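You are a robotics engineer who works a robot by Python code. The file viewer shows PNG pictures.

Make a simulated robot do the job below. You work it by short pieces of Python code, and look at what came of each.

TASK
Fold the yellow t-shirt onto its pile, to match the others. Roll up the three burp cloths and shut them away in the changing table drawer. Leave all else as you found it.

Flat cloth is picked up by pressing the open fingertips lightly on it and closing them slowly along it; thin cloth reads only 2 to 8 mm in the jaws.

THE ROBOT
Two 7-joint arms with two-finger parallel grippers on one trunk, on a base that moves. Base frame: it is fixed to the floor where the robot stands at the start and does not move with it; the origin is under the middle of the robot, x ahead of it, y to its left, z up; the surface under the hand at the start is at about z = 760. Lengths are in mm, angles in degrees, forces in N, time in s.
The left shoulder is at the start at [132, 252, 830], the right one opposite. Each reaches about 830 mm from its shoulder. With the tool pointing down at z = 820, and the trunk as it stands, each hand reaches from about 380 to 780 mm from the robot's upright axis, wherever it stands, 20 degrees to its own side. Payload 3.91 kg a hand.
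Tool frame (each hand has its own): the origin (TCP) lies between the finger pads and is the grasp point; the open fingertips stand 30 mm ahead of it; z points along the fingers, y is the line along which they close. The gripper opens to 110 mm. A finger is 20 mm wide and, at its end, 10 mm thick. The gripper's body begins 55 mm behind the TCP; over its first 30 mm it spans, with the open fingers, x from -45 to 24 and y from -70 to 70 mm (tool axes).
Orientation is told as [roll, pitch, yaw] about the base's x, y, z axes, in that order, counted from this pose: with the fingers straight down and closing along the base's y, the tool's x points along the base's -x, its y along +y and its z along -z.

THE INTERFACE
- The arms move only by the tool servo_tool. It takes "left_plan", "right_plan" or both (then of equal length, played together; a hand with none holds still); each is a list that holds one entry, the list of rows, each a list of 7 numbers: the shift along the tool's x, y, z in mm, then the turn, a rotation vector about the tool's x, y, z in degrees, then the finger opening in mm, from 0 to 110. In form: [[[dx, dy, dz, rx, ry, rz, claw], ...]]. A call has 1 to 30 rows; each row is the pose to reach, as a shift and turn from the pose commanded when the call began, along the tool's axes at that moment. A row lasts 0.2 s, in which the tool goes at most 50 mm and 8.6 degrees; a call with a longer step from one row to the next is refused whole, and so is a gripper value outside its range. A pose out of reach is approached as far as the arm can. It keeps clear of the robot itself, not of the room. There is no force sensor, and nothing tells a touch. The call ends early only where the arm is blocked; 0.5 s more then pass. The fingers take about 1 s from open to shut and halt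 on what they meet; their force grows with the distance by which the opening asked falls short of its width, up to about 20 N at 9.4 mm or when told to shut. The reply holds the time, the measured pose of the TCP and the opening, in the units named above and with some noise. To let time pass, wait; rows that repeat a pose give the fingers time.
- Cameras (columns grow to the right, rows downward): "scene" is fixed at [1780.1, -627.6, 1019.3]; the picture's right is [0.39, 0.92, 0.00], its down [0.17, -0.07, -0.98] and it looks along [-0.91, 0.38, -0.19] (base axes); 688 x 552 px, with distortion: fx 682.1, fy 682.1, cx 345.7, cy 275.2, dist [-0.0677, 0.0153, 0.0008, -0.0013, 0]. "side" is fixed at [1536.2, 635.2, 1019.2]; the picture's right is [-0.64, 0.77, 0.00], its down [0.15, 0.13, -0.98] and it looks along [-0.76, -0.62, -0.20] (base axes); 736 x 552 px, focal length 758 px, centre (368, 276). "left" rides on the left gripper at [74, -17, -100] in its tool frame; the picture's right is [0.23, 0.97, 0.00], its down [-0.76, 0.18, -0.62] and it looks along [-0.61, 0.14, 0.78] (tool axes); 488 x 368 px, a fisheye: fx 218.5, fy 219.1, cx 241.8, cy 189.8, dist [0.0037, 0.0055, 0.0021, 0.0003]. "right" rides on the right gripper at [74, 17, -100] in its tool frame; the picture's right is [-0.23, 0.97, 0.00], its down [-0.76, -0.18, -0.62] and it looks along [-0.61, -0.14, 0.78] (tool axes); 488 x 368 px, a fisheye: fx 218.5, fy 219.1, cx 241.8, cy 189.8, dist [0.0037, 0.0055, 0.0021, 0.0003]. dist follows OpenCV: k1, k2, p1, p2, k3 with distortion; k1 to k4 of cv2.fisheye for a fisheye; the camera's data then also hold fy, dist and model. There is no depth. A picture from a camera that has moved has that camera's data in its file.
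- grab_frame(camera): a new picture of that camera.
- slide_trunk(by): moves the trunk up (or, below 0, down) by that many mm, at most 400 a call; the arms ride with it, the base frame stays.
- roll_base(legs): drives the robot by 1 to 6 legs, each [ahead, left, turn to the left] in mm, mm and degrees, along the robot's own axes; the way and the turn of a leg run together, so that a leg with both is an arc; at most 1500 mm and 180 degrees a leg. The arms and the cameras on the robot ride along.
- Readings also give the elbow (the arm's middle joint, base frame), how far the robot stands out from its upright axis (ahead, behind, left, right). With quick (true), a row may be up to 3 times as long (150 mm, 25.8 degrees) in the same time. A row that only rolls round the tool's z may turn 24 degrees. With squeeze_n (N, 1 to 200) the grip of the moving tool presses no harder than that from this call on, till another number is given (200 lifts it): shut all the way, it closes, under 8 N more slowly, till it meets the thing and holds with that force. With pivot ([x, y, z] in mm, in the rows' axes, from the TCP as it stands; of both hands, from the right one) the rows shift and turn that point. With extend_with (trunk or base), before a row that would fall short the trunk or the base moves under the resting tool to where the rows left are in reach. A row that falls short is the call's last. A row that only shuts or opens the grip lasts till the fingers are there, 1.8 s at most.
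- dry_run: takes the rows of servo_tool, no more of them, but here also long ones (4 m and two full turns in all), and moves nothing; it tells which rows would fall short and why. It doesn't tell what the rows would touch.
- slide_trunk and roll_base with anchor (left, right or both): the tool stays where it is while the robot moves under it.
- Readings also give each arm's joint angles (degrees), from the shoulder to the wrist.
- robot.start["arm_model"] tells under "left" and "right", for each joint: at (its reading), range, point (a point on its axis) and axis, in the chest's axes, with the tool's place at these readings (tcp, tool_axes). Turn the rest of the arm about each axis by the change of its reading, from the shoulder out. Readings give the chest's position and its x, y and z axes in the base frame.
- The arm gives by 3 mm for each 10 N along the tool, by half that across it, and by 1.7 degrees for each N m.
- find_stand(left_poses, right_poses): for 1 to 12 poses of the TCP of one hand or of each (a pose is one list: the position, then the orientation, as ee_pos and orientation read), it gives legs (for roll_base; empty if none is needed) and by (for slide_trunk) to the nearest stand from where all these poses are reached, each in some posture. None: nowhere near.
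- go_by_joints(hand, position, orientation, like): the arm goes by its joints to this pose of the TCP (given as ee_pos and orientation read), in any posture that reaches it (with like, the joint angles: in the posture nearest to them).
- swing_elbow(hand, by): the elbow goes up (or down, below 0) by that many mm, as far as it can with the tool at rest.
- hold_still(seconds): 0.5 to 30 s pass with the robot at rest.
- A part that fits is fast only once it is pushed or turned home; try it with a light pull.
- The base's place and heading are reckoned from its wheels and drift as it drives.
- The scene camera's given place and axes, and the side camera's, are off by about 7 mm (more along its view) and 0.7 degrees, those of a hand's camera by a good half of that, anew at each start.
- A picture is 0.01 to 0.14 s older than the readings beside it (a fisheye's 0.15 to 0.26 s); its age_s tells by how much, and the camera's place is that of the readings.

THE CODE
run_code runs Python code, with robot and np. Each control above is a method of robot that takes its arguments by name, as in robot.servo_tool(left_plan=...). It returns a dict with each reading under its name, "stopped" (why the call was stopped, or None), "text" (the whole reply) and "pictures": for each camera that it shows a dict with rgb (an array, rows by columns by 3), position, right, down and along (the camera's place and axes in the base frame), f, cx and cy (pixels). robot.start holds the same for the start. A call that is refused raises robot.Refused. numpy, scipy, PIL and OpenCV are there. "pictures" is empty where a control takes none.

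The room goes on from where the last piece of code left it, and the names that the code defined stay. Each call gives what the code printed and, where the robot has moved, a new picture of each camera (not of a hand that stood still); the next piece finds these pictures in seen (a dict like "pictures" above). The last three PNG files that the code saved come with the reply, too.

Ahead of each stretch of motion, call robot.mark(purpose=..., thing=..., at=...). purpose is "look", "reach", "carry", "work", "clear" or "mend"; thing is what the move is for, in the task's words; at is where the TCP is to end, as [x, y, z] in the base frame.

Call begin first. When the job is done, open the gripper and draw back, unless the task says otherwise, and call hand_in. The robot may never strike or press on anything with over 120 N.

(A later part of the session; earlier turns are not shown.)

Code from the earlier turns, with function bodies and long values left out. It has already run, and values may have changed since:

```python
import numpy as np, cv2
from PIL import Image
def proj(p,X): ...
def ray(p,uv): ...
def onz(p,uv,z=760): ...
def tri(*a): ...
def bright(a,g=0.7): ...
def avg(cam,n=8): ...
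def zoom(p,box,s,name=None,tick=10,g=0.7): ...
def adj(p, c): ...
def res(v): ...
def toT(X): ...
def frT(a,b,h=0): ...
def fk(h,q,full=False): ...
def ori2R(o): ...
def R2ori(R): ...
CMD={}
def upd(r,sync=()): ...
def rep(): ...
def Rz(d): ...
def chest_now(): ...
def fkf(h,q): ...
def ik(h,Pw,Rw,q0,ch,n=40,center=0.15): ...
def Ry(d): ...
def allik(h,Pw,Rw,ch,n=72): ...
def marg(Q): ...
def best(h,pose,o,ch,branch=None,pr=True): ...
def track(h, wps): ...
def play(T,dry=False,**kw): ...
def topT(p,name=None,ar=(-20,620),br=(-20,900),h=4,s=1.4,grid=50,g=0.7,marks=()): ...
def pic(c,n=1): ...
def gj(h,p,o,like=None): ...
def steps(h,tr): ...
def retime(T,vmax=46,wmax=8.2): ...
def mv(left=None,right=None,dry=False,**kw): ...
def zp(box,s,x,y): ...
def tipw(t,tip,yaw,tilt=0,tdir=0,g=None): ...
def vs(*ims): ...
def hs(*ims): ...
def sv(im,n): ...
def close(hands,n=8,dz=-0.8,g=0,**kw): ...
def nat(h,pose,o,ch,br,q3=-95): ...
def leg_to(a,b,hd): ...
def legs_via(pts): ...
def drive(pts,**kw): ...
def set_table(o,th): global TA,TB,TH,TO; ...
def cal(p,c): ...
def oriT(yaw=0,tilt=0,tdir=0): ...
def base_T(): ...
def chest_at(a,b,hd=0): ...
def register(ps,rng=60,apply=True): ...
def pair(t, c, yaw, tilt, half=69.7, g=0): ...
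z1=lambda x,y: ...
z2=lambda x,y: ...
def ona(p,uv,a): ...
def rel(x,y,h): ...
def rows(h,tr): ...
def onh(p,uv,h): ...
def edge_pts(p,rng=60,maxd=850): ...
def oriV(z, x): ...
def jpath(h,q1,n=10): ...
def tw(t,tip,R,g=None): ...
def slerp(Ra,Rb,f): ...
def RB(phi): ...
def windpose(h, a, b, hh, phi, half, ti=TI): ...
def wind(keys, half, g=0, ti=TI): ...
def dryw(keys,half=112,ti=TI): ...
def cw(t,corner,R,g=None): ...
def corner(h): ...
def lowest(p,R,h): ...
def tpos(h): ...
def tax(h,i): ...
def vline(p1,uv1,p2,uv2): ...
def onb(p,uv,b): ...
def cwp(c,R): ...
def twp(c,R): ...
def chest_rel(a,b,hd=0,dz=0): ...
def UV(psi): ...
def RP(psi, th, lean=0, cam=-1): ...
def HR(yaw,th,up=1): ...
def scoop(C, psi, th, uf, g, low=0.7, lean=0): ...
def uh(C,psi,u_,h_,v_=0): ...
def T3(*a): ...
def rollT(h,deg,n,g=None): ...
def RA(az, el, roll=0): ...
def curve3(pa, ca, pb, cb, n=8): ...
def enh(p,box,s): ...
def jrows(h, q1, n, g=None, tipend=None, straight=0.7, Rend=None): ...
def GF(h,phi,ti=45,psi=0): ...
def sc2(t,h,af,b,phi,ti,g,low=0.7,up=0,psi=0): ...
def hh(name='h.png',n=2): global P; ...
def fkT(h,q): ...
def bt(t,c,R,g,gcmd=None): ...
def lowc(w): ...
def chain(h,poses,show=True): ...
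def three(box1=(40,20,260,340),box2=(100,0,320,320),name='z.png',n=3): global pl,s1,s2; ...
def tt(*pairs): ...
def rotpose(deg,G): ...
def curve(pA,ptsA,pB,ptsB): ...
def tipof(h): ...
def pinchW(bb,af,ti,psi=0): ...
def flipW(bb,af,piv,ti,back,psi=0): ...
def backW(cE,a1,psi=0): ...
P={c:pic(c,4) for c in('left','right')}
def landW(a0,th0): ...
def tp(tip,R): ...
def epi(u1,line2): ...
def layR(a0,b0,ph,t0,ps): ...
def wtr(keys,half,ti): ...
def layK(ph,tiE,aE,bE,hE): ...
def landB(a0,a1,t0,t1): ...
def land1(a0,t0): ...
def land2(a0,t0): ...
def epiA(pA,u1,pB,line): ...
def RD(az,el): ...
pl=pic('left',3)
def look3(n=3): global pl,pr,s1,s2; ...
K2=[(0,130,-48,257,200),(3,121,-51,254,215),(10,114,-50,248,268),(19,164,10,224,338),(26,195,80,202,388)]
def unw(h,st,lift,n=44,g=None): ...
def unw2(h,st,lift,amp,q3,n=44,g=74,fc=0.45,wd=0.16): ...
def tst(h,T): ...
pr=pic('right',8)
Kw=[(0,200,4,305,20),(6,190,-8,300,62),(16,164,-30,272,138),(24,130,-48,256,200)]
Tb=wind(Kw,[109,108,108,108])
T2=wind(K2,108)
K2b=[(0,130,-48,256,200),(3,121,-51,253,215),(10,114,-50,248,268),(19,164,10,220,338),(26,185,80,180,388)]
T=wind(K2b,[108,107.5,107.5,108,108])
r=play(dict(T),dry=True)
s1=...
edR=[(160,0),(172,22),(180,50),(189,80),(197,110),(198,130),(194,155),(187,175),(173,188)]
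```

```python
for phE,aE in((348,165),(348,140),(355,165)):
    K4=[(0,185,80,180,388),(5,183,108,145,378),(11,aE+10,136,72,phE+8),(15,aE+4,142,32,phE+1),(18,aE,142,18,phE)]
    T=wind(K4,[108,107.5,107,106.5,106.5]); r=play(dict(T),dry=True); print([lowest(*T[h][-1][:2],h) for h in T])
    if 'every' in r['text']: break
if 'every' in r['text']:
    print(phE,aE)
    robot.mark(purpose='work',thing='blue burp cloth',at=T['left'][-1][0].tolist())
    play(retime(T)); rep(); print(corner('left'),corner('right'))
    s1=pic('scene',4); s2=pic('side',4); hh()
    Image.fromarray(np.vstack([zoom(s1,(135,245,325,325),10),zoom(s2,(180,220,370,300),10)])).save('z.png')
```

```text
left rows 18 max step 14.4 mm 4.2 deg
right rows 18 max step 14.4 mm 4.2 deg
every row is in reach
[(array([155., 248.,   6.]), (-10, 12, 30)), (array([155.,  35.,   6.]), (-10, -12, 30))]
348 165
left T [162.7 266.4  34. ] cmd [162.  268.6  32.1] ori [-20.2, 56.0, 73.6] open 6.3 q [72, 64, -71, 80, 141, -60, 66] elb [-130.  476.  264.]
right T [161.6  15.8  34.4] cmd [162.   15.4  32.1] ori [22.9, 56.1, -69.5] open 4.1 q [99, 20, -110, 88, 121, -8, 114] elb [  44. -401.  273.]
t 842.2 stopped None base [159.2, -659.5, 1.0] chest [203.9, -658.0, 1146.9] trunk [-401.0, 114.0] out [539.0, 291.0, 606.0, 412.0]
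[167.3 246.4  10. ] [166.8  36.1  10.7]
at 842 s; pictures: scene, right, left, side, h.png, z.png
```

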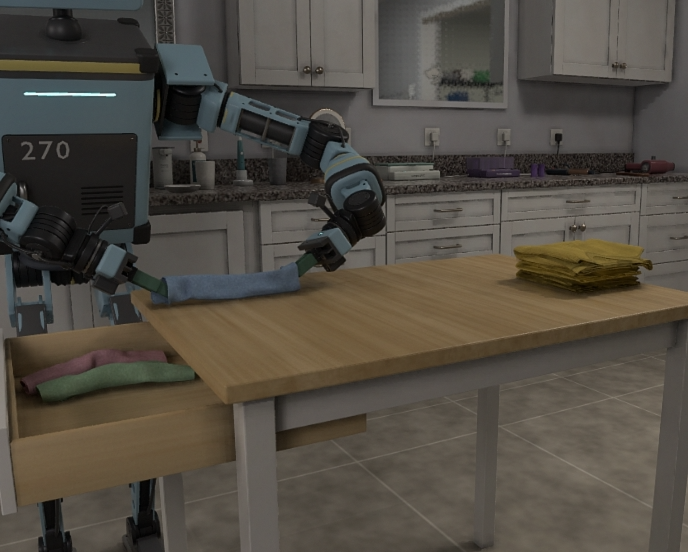

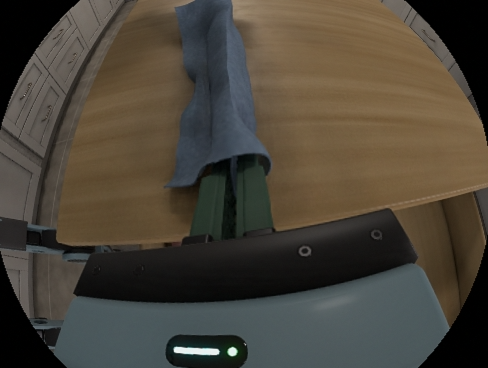

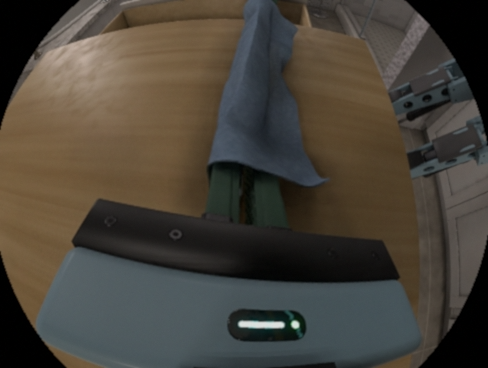

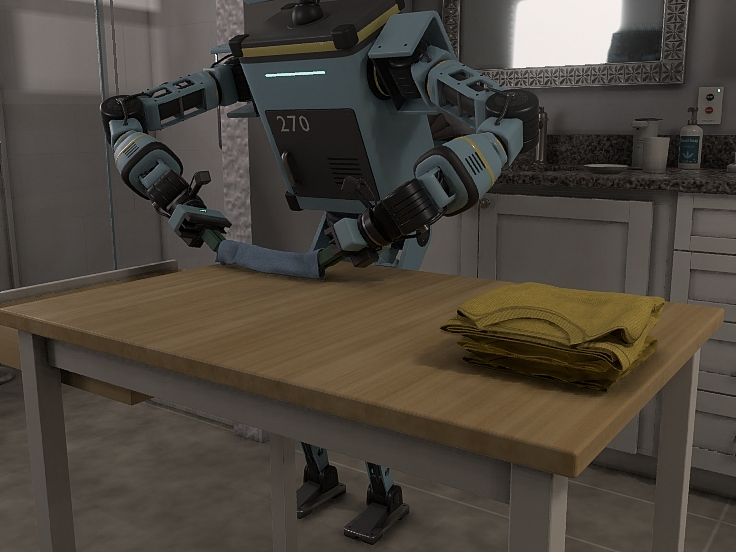

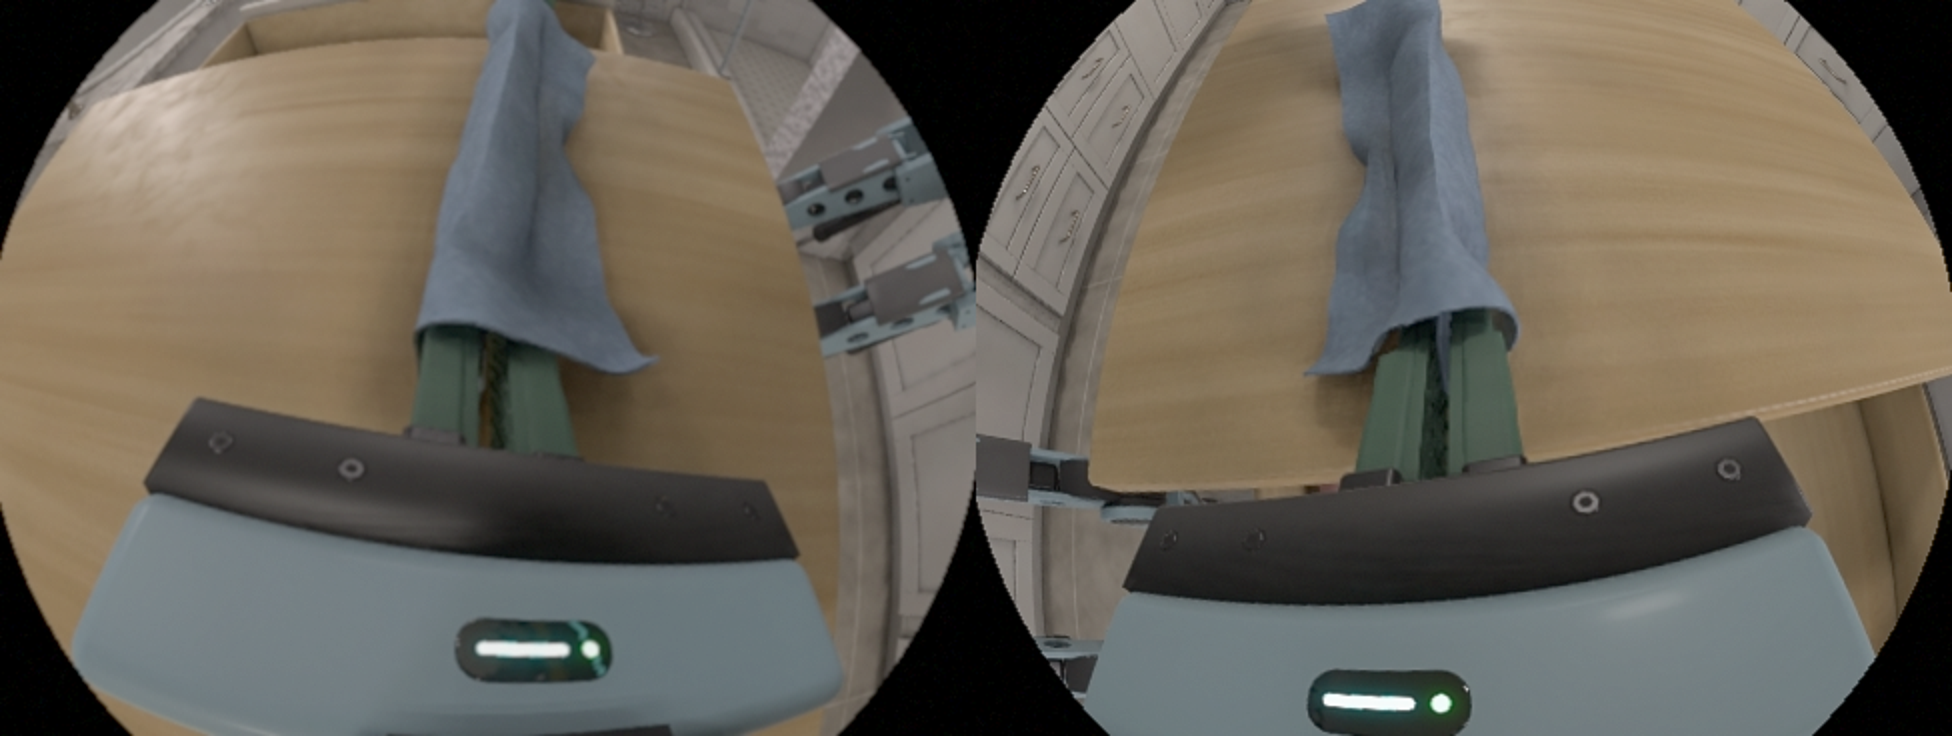

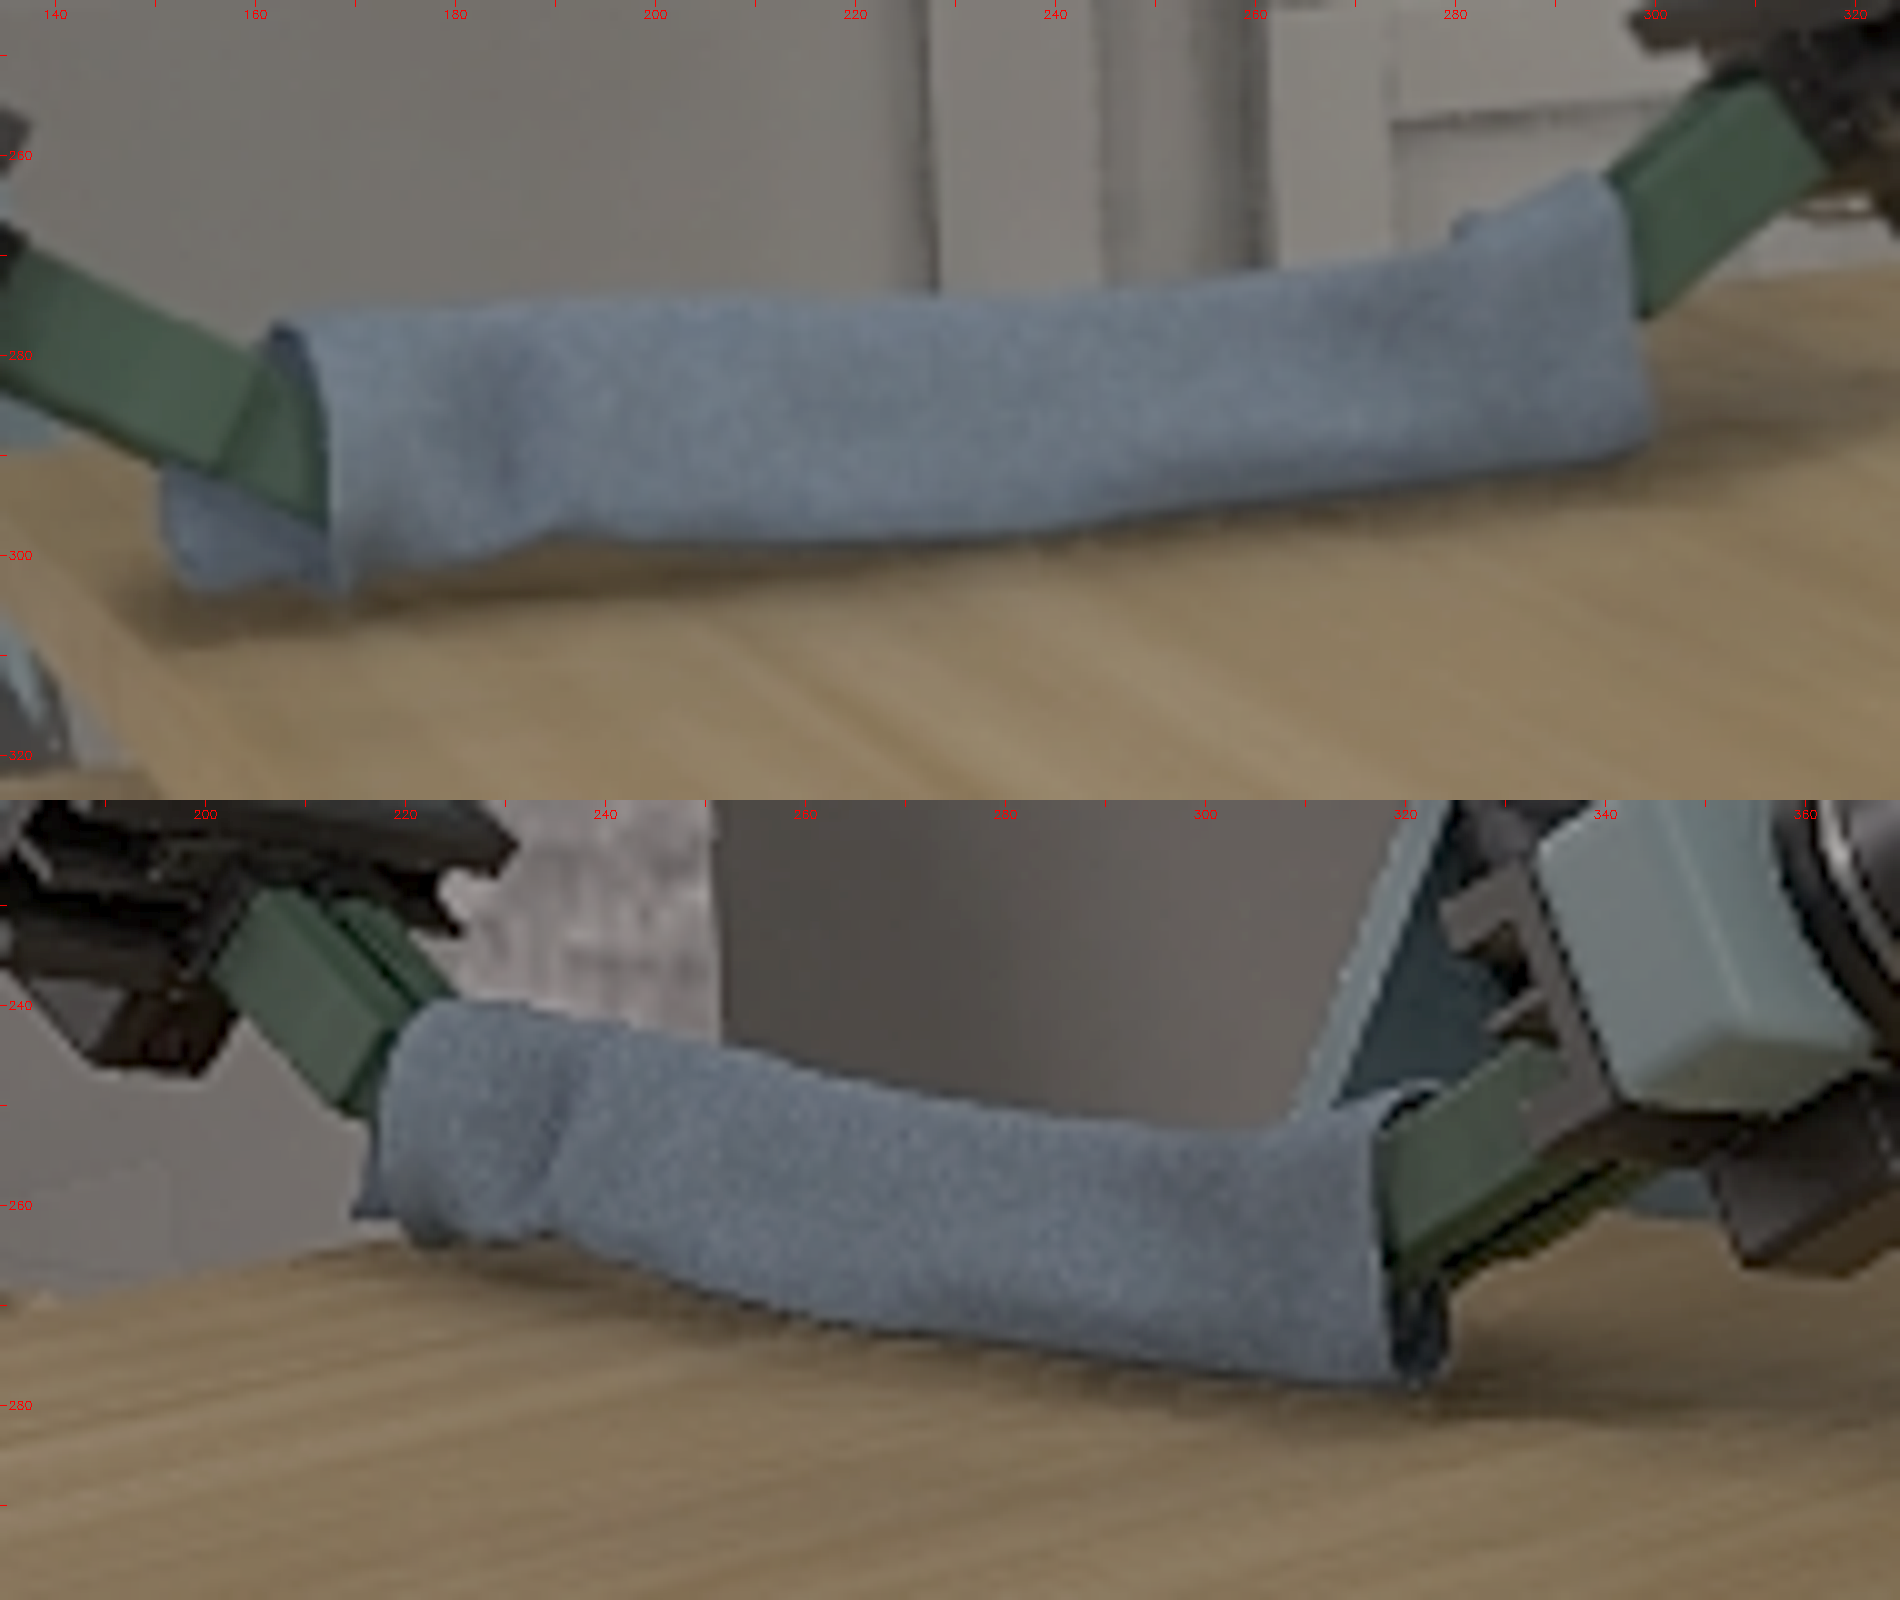

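```python
cL=toT(CMD['left'][0]+30*CMD['left'][1][:,2]-10*CMD['left'][1][:,0]); print(cL)
Rv=RP(0,0,0,-1)
WL=[cw(2,tuple(cL+[-3,0,0]),GF('left',-12,58),14),cw(4,tuple(cL+[-3,7,0]),GF('left',-11,58),14),cw(8,tuple(cL+[-3,32,4]),GF('left',-8,55),14),cw(11,tuple(cL+[-3,47,16]),GF('left',-5,50),15),
    tw(15,(162,282,62),GF('left',-2,36),40),tw(20,(160,210,78),GF('left',0,16),70),tw(24,(158,156,58),GF('left',0,4),80)]
r=mv(left=WL,dry=True)
if 'every' in r['text']:
    robot.mark(purpose='reach',thing='blue burp cloth',at=frT(*WL[-1][1]).tolist())
    mv(left=WL); rep()
    s1=pic('scene',4); s2=pic('side',4); hh(n=3)
    Image.fromarray(np.vstack([zoom(s1,(135,245,325,325),10),zoom(s2,(180,220,370,300),10)])).save('z.png')
    Image.fromarray(np.hstack([topT(P[c],ar=(60,260),br=(-10,300),s=3,h=12,grid=25) for c in('left','right')])).save('t.png')
```

```text
[167.1 248.5   8.2]
left rows 24 max step 20.1 mm 4.2 deg
every row is in reach
left T [159.3 156.9  87.4] cmd [158.  158.1  87.9] ori [0.7, 3.7, 90.8] open 80.4 q [103, 48, -89, 106, 81, -81, 148] elb [-20. 418. 319.]
right T [161.4  15.7  33.9] cmd [162.   15.4  32.1] ori [22.8, 56.1, -69.5] open 4.1 q [100, 20, -111, 89, 121, -8, 114] elb [  48. -401.  277.]
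t 847.4 stopped None base [159.2, -659.5, 1.0] chest [205.7, -659.4, 1145.4] trunk [-401.0, 114.0] out [540.0, 291.0, 545.0, 412.0]
at 847 s; pictures: scene, left, side, h.png, z.png, t.png
```

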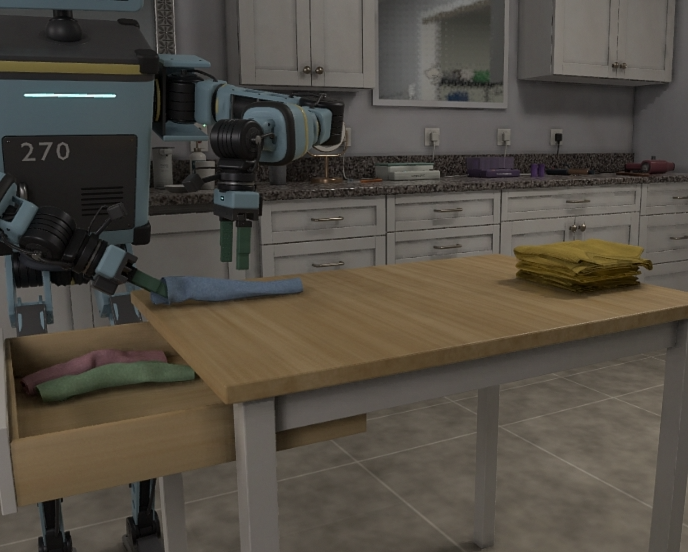

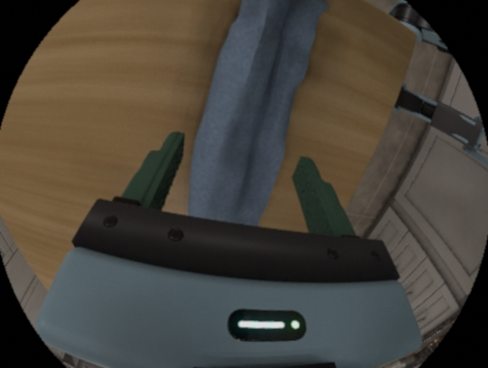

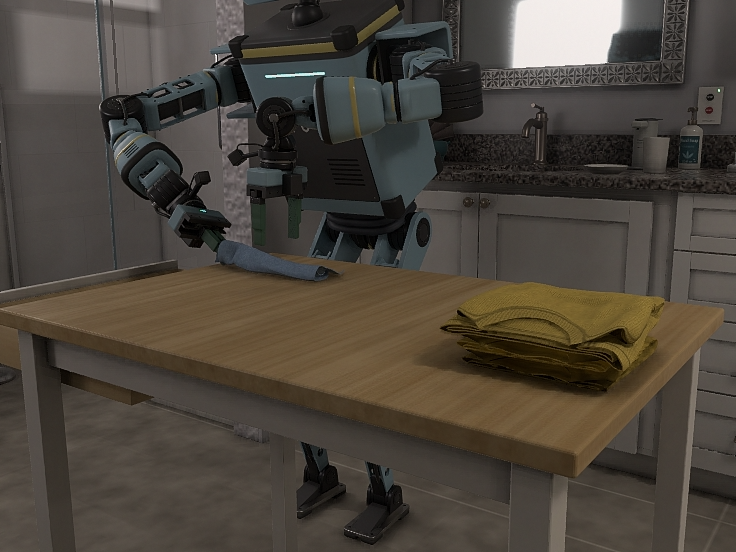

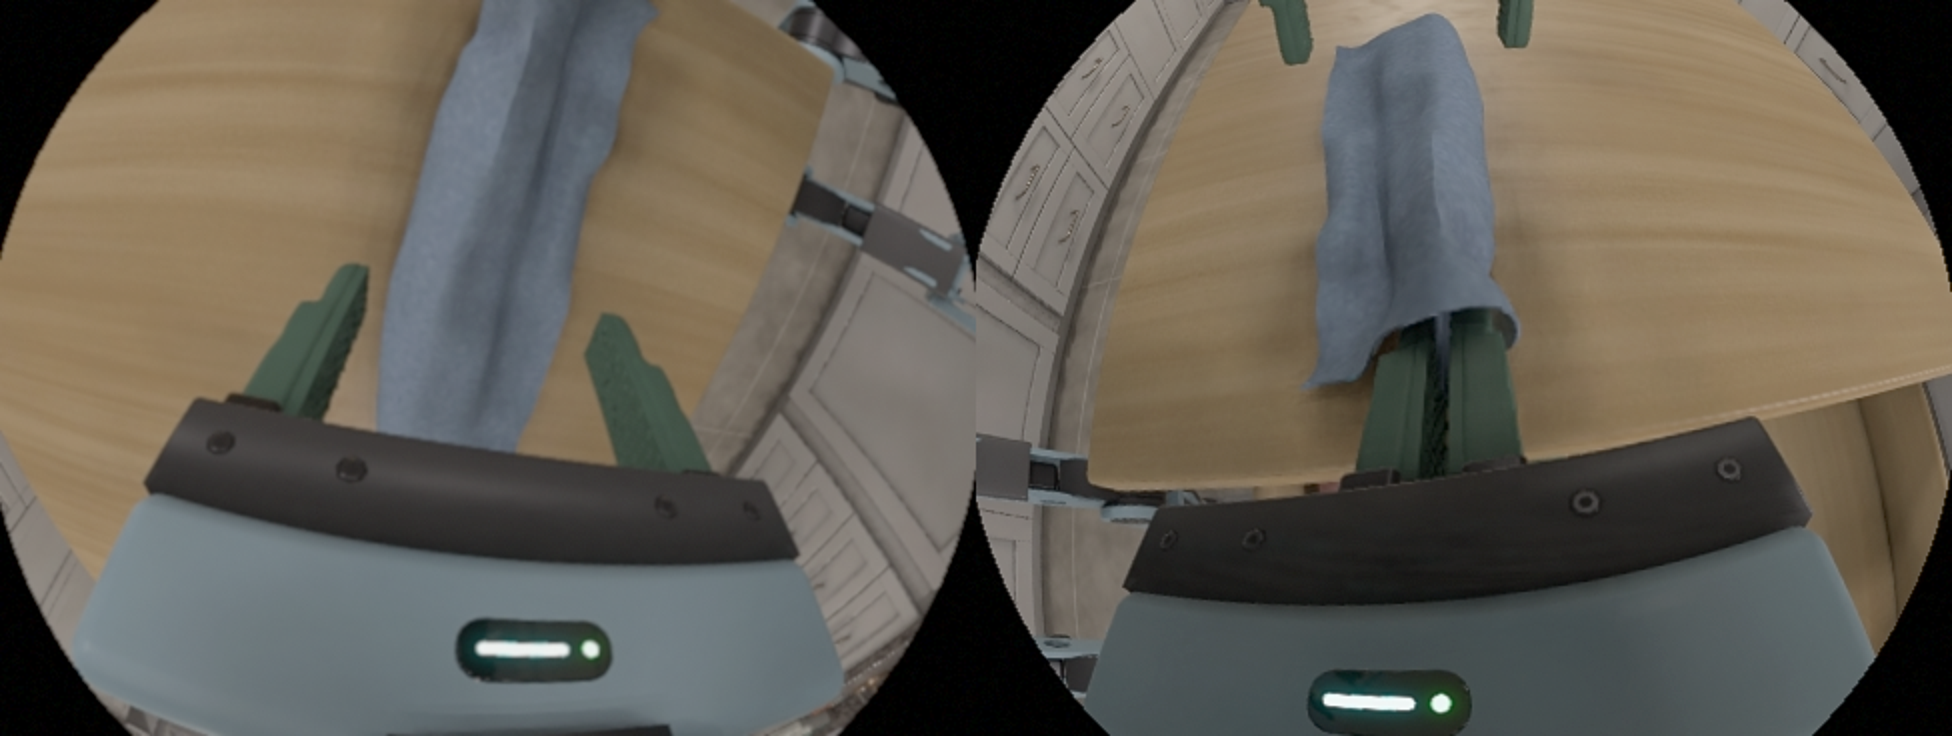

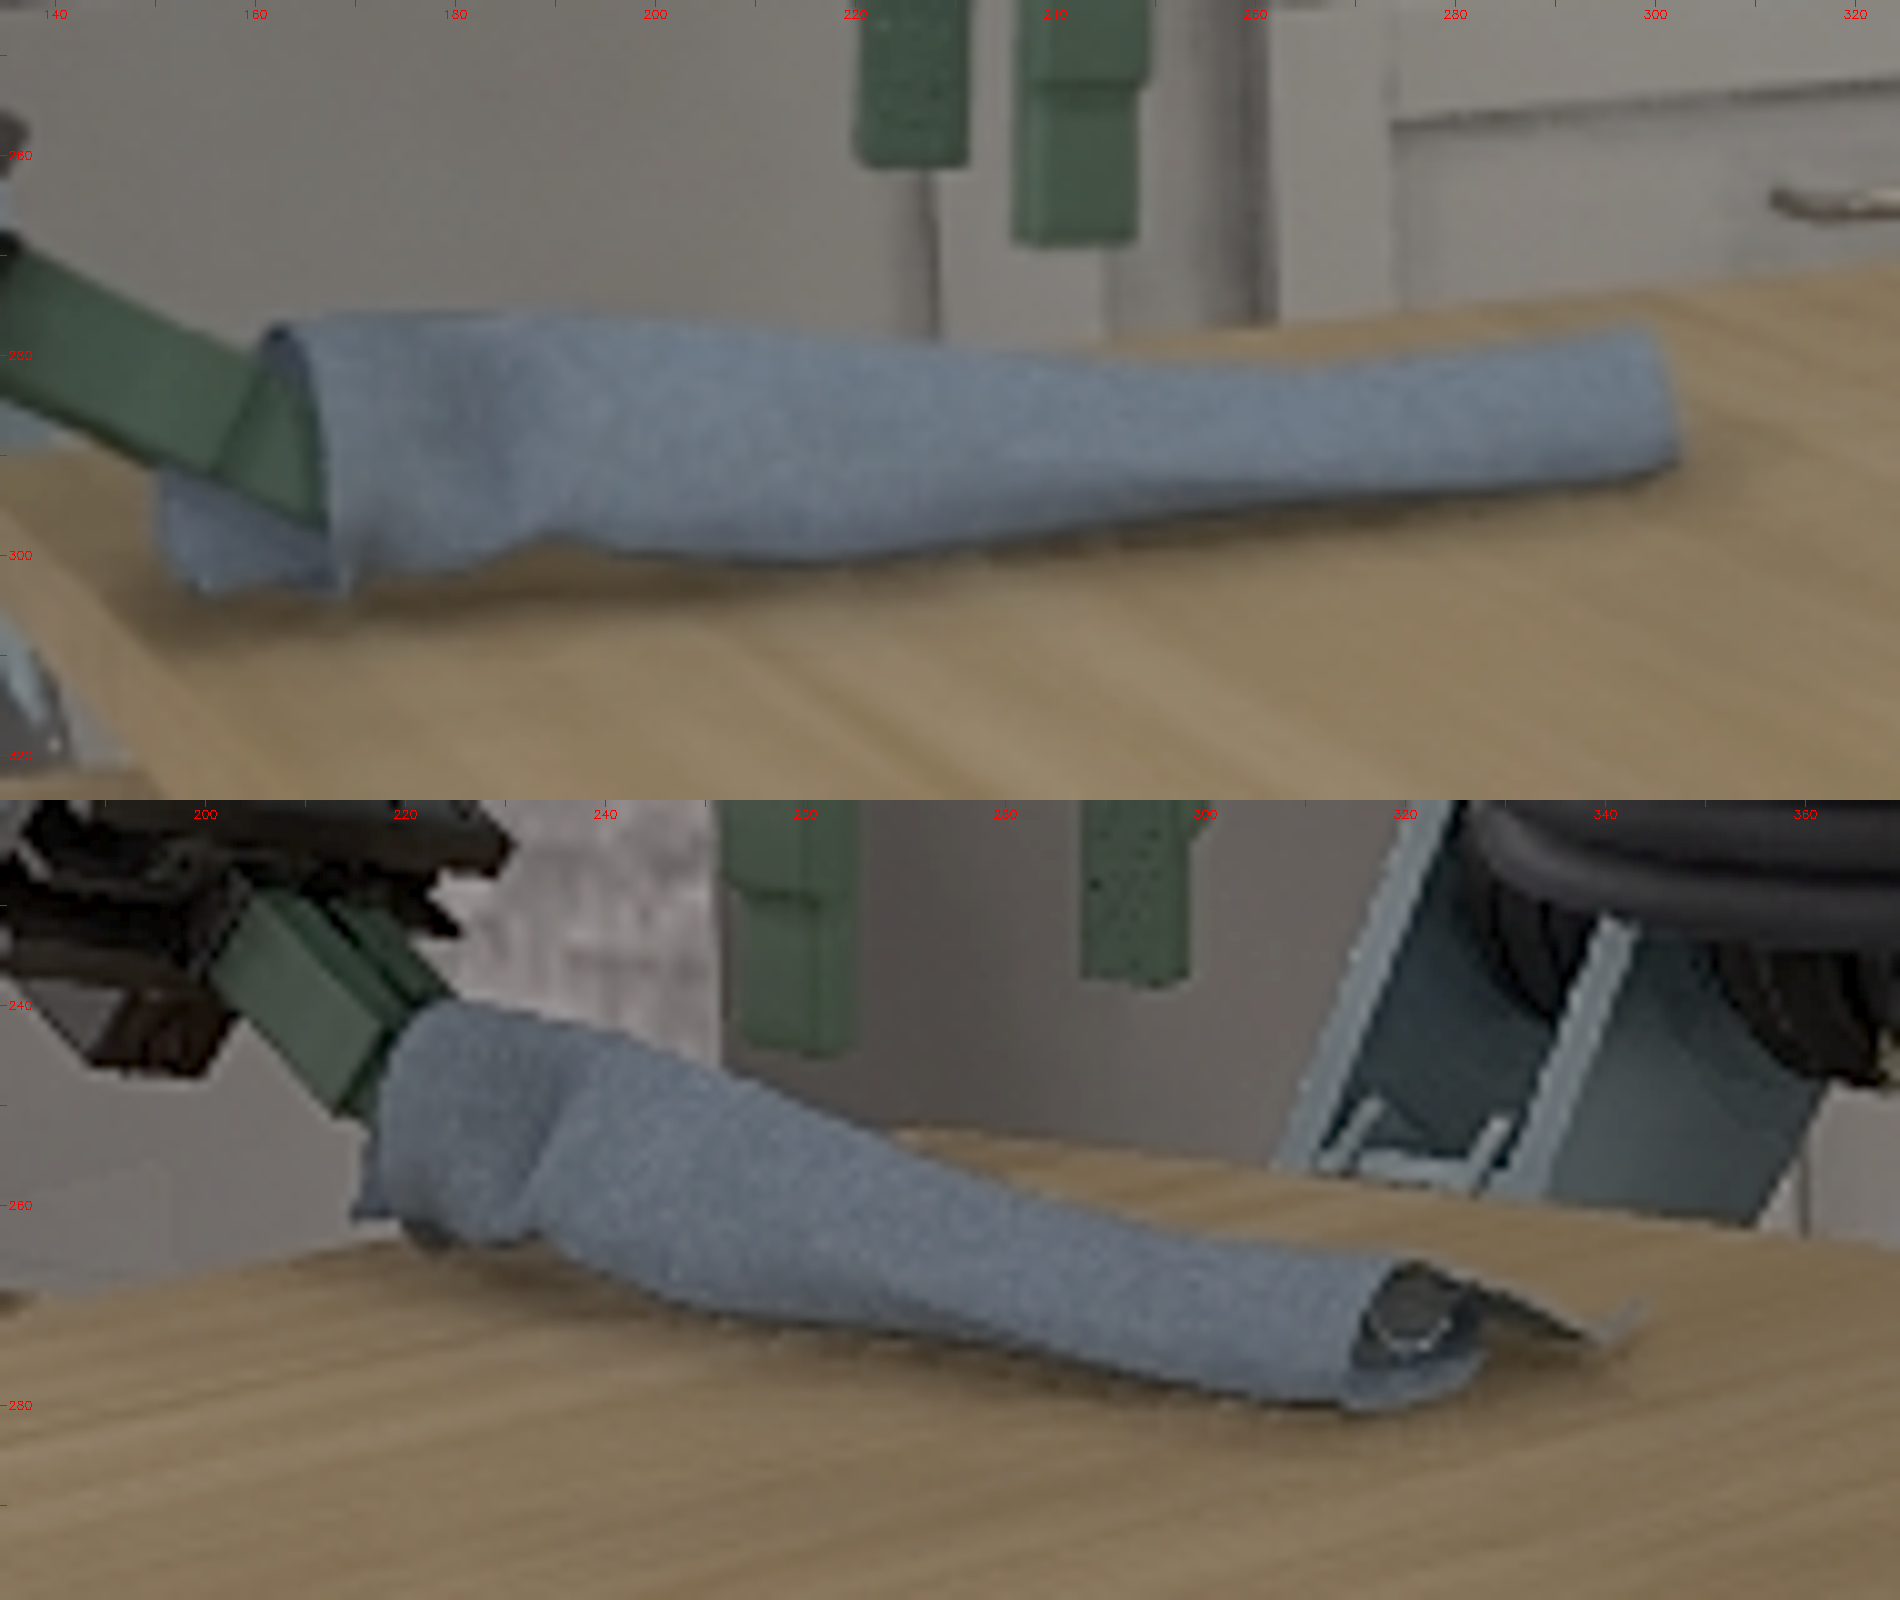

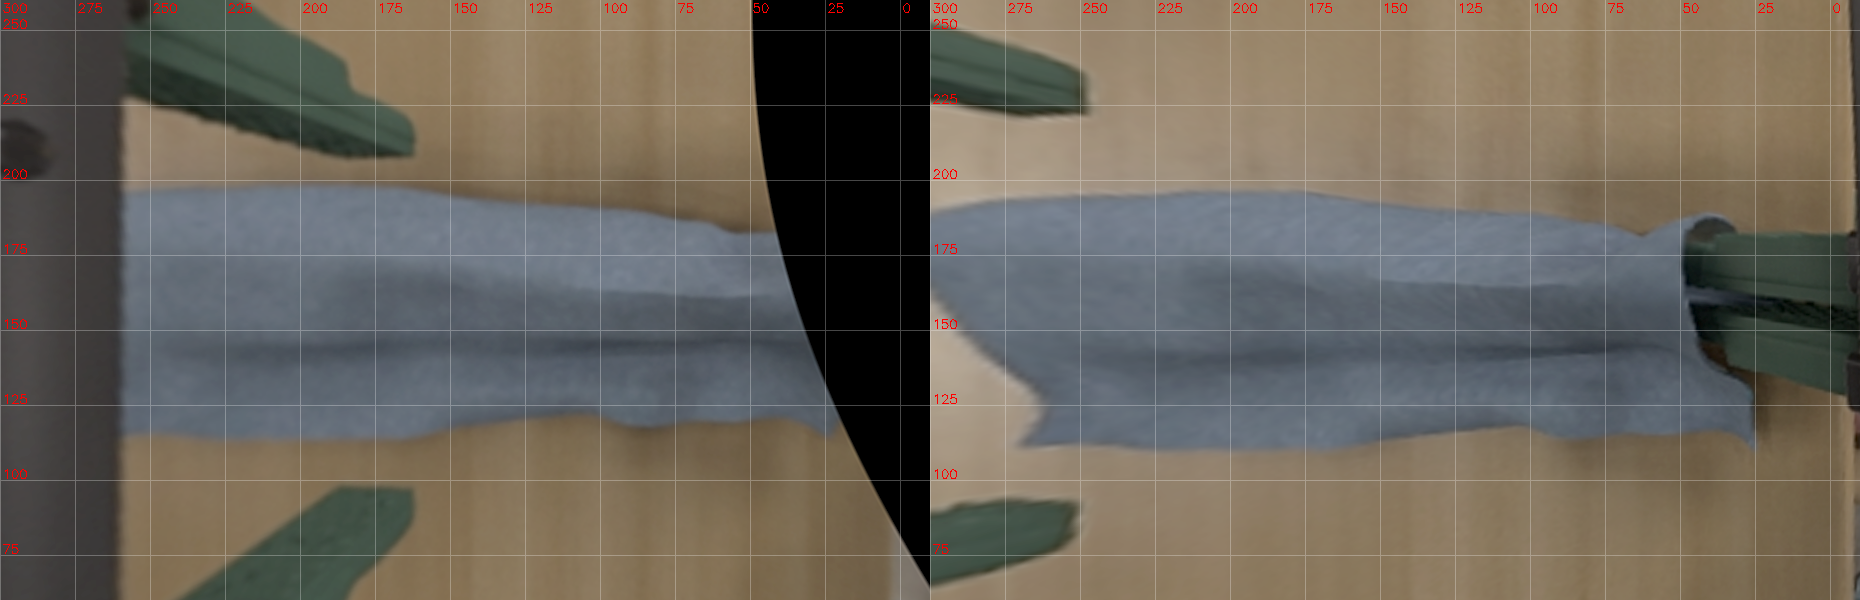

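```python
print(toT(CMD['right'][0]+30*CMD['right'][1][:,2]-10*CMD['right'][1][:,0]))
for ti_ in(58,48,38):
    ps=[]
    for ph in range(348,461,8):
        f_=(ph-348)/90; p,R=windpose('right',165+25*min(f_,1),142,18+3*min(f_,1),ph,106.5,58+(ti_-58)*min(1,f_*2)); ps.append((p,R))
    print(ti_,end=' '); chain('right',ps); print([int(lowest(frT(*p),R,'right')[0][2]) for p,R in ps],[lowest(frT(*p),R,'right')[0].tolist() for p,R in ps[-4::3]])
for ti_ in(0,15,30,42):
    ps=[tp((169,200,40),GF('left',0,ti_))]+[(cw(0,(169+20*ph/50,203,4.5+ph*0.2),GF('left',ph,ti_))[1],GF('left',ph,ti_)) for ph in range(0,61,6)]
    print(ti_,end=' '); chain('left',ps); print([int(lowest(frT(*p),R,'left')[0][2]) for p,R in ps])
```

```text
[167.1  35.5   8.2]
58 right hand would fall short: row 11, 12, 13, 14, 15 (row 11: the arm is stretched; short by 5.0 mm and 8.0 degrees; the last pose is in reach with the trunk moved by -200.0 mm; with extend_with the robot looks for a place from which the rows are in reach)
[6, 7, 8, 7, 6, 5, 1, -8, -16, -23, -30, -36, -40, -46, -57] [[227.0, -44.0, -36.0], [265.0, -57.0, -57.0]]
48 right hand would fall short: row 10, 11, 12, 13, 14, 15 (row 10: the arm is stretched; short by 7.0 mm and 9.0 degrees; the last pose is in reach with the trunk moved by -250.0 mm; with extend_with the robot looks for a place from which the rows are in reach)
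[6, 7, 8, 7, 6, 5, 4, 2, -8, -17, -25, -32, -39, -47, -60] [[240.0, -37.0, -32.0], [280.0, -38.0, -60.0]]
38 right hand would fall short: row 9, 10, 11, 12, 13, 14, 15 (row 9: the arm is stretched; short by 6.0 mm and 9.0 degrees; the last pose is in reach with the trunk moved by -350.0 mm; with extend_with the robot looks for a place from which the rows are in reach)
[6, 7, 8, 7, 6, 5, 4, 4, -1, -11, -21, -29, -38, -47, -62] [[252.0, -28.0, -29.0], [291.0, -18.0, -62.0]]
0 left hand would fall short: row 11, 12 (row 11: joint 6 at its end (1 is at the shoulder); short by 7.0 mm and 8.0 degrees; no clear posture reaches the last pose from here; it does with the base 100.0 mm ahead and 0.0 to the left and the trunk moved by -150.0; with extend_with the robot looks for a place from which the rows are in reach)
[40, 4, 4, 4, 4, 4, 4, 5, 5, 5, 6, 4]
15 left hand would fall short: row 11, 12 (row 11: joint 6 at its end (1 is at the shoulder); short by 8.0 mm and 8.0 degrees; no clear posture reaches the last pose from here; it does with the base 100.0 mm ahead and 0.0 to the left and the trunk moved by -150.0; with extend_with the robot looks for a place from which the rows are in reach)
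[37, 4, 4, 4, 4, 4, 5, 5, 5, 5, 6, 0]
30 left hand would fall short: row 11, 12 (row 11: joint 6 at its end (1 is at the shoulder); short by 8.0 mm and 8.0 degrees; the last pose is in reach with the trunk moved by -250.0 mm; with extend_with the robot looks for a place from which the rows are in reach)
[35, 4, 4, 4, 4, 4, 4, 5, 5, 5, 3, -6]
42 left hand would fall short: row 11, 12 (row 11: the arm is stretched; short by 6.0 mm and 7.0 degrees; the last pose is in reach with the trunk moved by -200.0 mm; with extend_with the robot looks for a place from which the rows are in reach)
[33, 5, 4, 4, 4, 4, 4, 5, 5, 3, -5, -12]
at 847 s; pictures: scene, side
```

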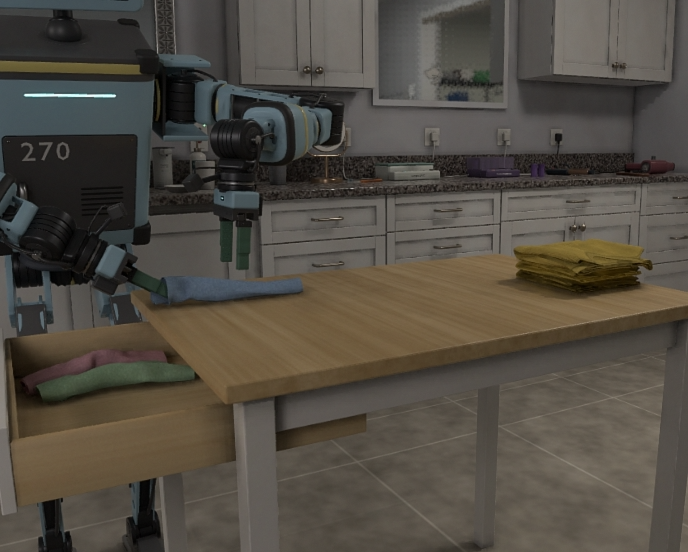

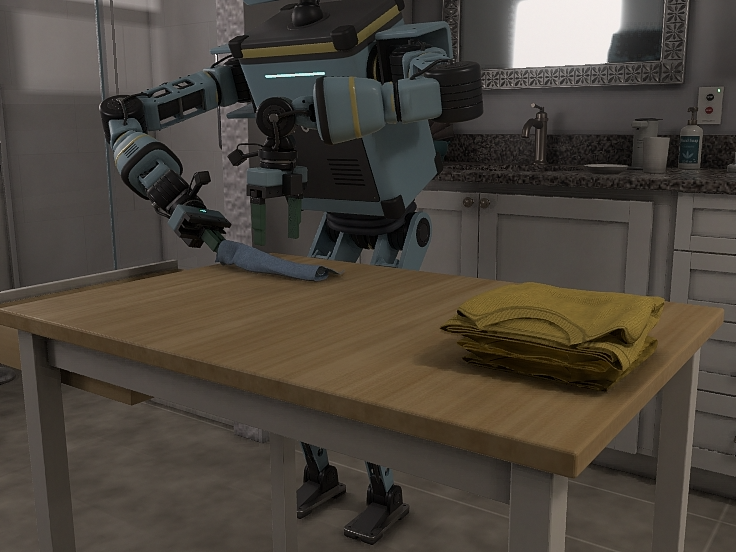

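```python
RLp=GF('left',0,8)
W1=[tw(4,(168,192,40),GF('left',0,6),68),tw(7,(169,202,14),RLp,64),tw(9,(169,203,5.6),RLp,63)]
n=12; f=np.arange(1,n+1)/n; f=f-np.sin(2*np.pi*f)/(2*np.pi)*0.5
TLr=[];TRr=[]
for x in f:
    R=GF('left',52*x,8+8*x); ax=frT(169-1*x,203,20.6+6*np.sin(np.pi*x*0.8)); TLr.append((ax+15*R[:,2]-30*R[:,2],R,0))
    p,R=windpose('right',165+1*x,142,18+5*np.sin(np.pi*x*0.7),348+78*x,106.5,58); TRr.append((frT(*p),R,0))
bp=[(x,y,z) for x in(-24,24) for y in(-66,66) for z in(-55,-70,-100)]+[(-45,y,z) for y in(-16,16) for z in(-55,-88)]+[(x,y,z) for x in(-10,10) for y,z in((-13,30),(13,30),(-20,-50),(20,-50))]
for p,R,g in TRr[5::2]:
    X=np.array([toT(p+R@np.array(q)) for q in bp]); lo=X[X[:,2]<4]; print('max b of low points',lo[:,1].max().round() if len(lo) else None)
print([int(lowest(p,R,'left')[0][2]) for p,R,g in TLr])
A=track('left',W1); r=robot.dry_run(left_plan=[rows('left',A+TLr)],right_plan=[rows('right',[tuple(CMD['right'])]*len(A)+TRr)]); print(r['text'])
```

```text
max b of low points None
max b of low points -44.0
max b of low points -19.0
max b of low points -19.0
[5, 5, 5, 5, 6, 6, 6, 6, 5, 5, 4, 4]
every row is in reach
at 847 s; pictures: scene, side
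```

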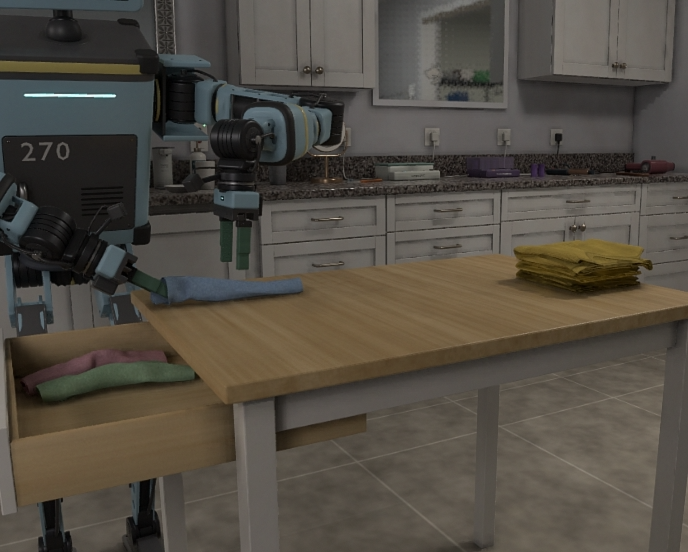

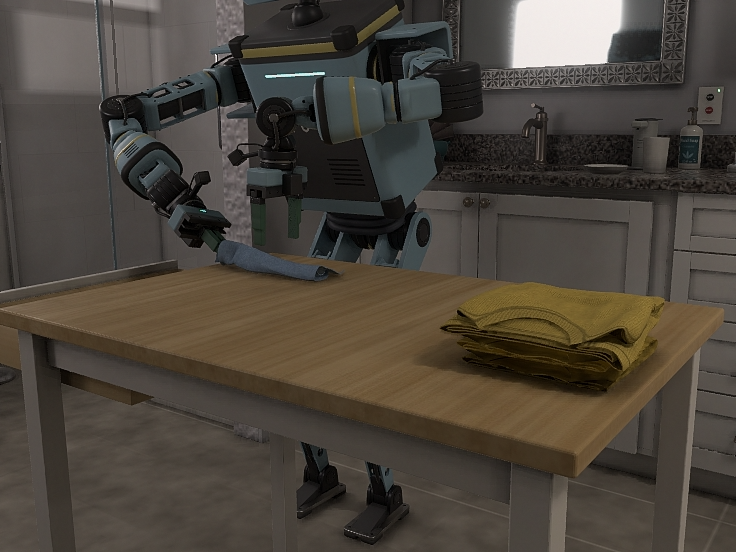

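```python
robot.mark(purpose='work',thing='blue burp cloth',at=frT(*W1[-1][1]).tolist())
mv(left=W1+[(11,None,None,42),(13,None,None,24),(15,None,None,12)],squeeze_n=4); rep()
s1=pic('scene',4); s2=pic('side',4); hh(n=3)
Image.fromarray(np.vstack([zoom(s1,(135,245,325,325),10),zoom(s2,(180,220,370,300),10)])).save('z.png')
```

```text
left T [170.3 205.2  34.9] cmd [169.  207.2  35.3] ori [0.9, 7.8, 90.8] open 15.9 q [97, 53, -90, 99, 82, -72, 136] elb [-45. 434. 303.]
right T [161.4  15.8  33.9] cmd [162.   15.4  32.1] ori [22.9, 56.1, -69.6] open 4.1 q [100, 20, -111, 89, 121, -8, 114] elb [  44. -402.  276.]
t 854.1 stopped None base [159.2, -659.4, 1.0] chest [205.5, -659.2, 1145.7] trunk [-401.0, 114.0] out [550.0, 291.0, 566.0, 412.0]
at 854 s; pictures: scene, left, side, h.png, z.png
```

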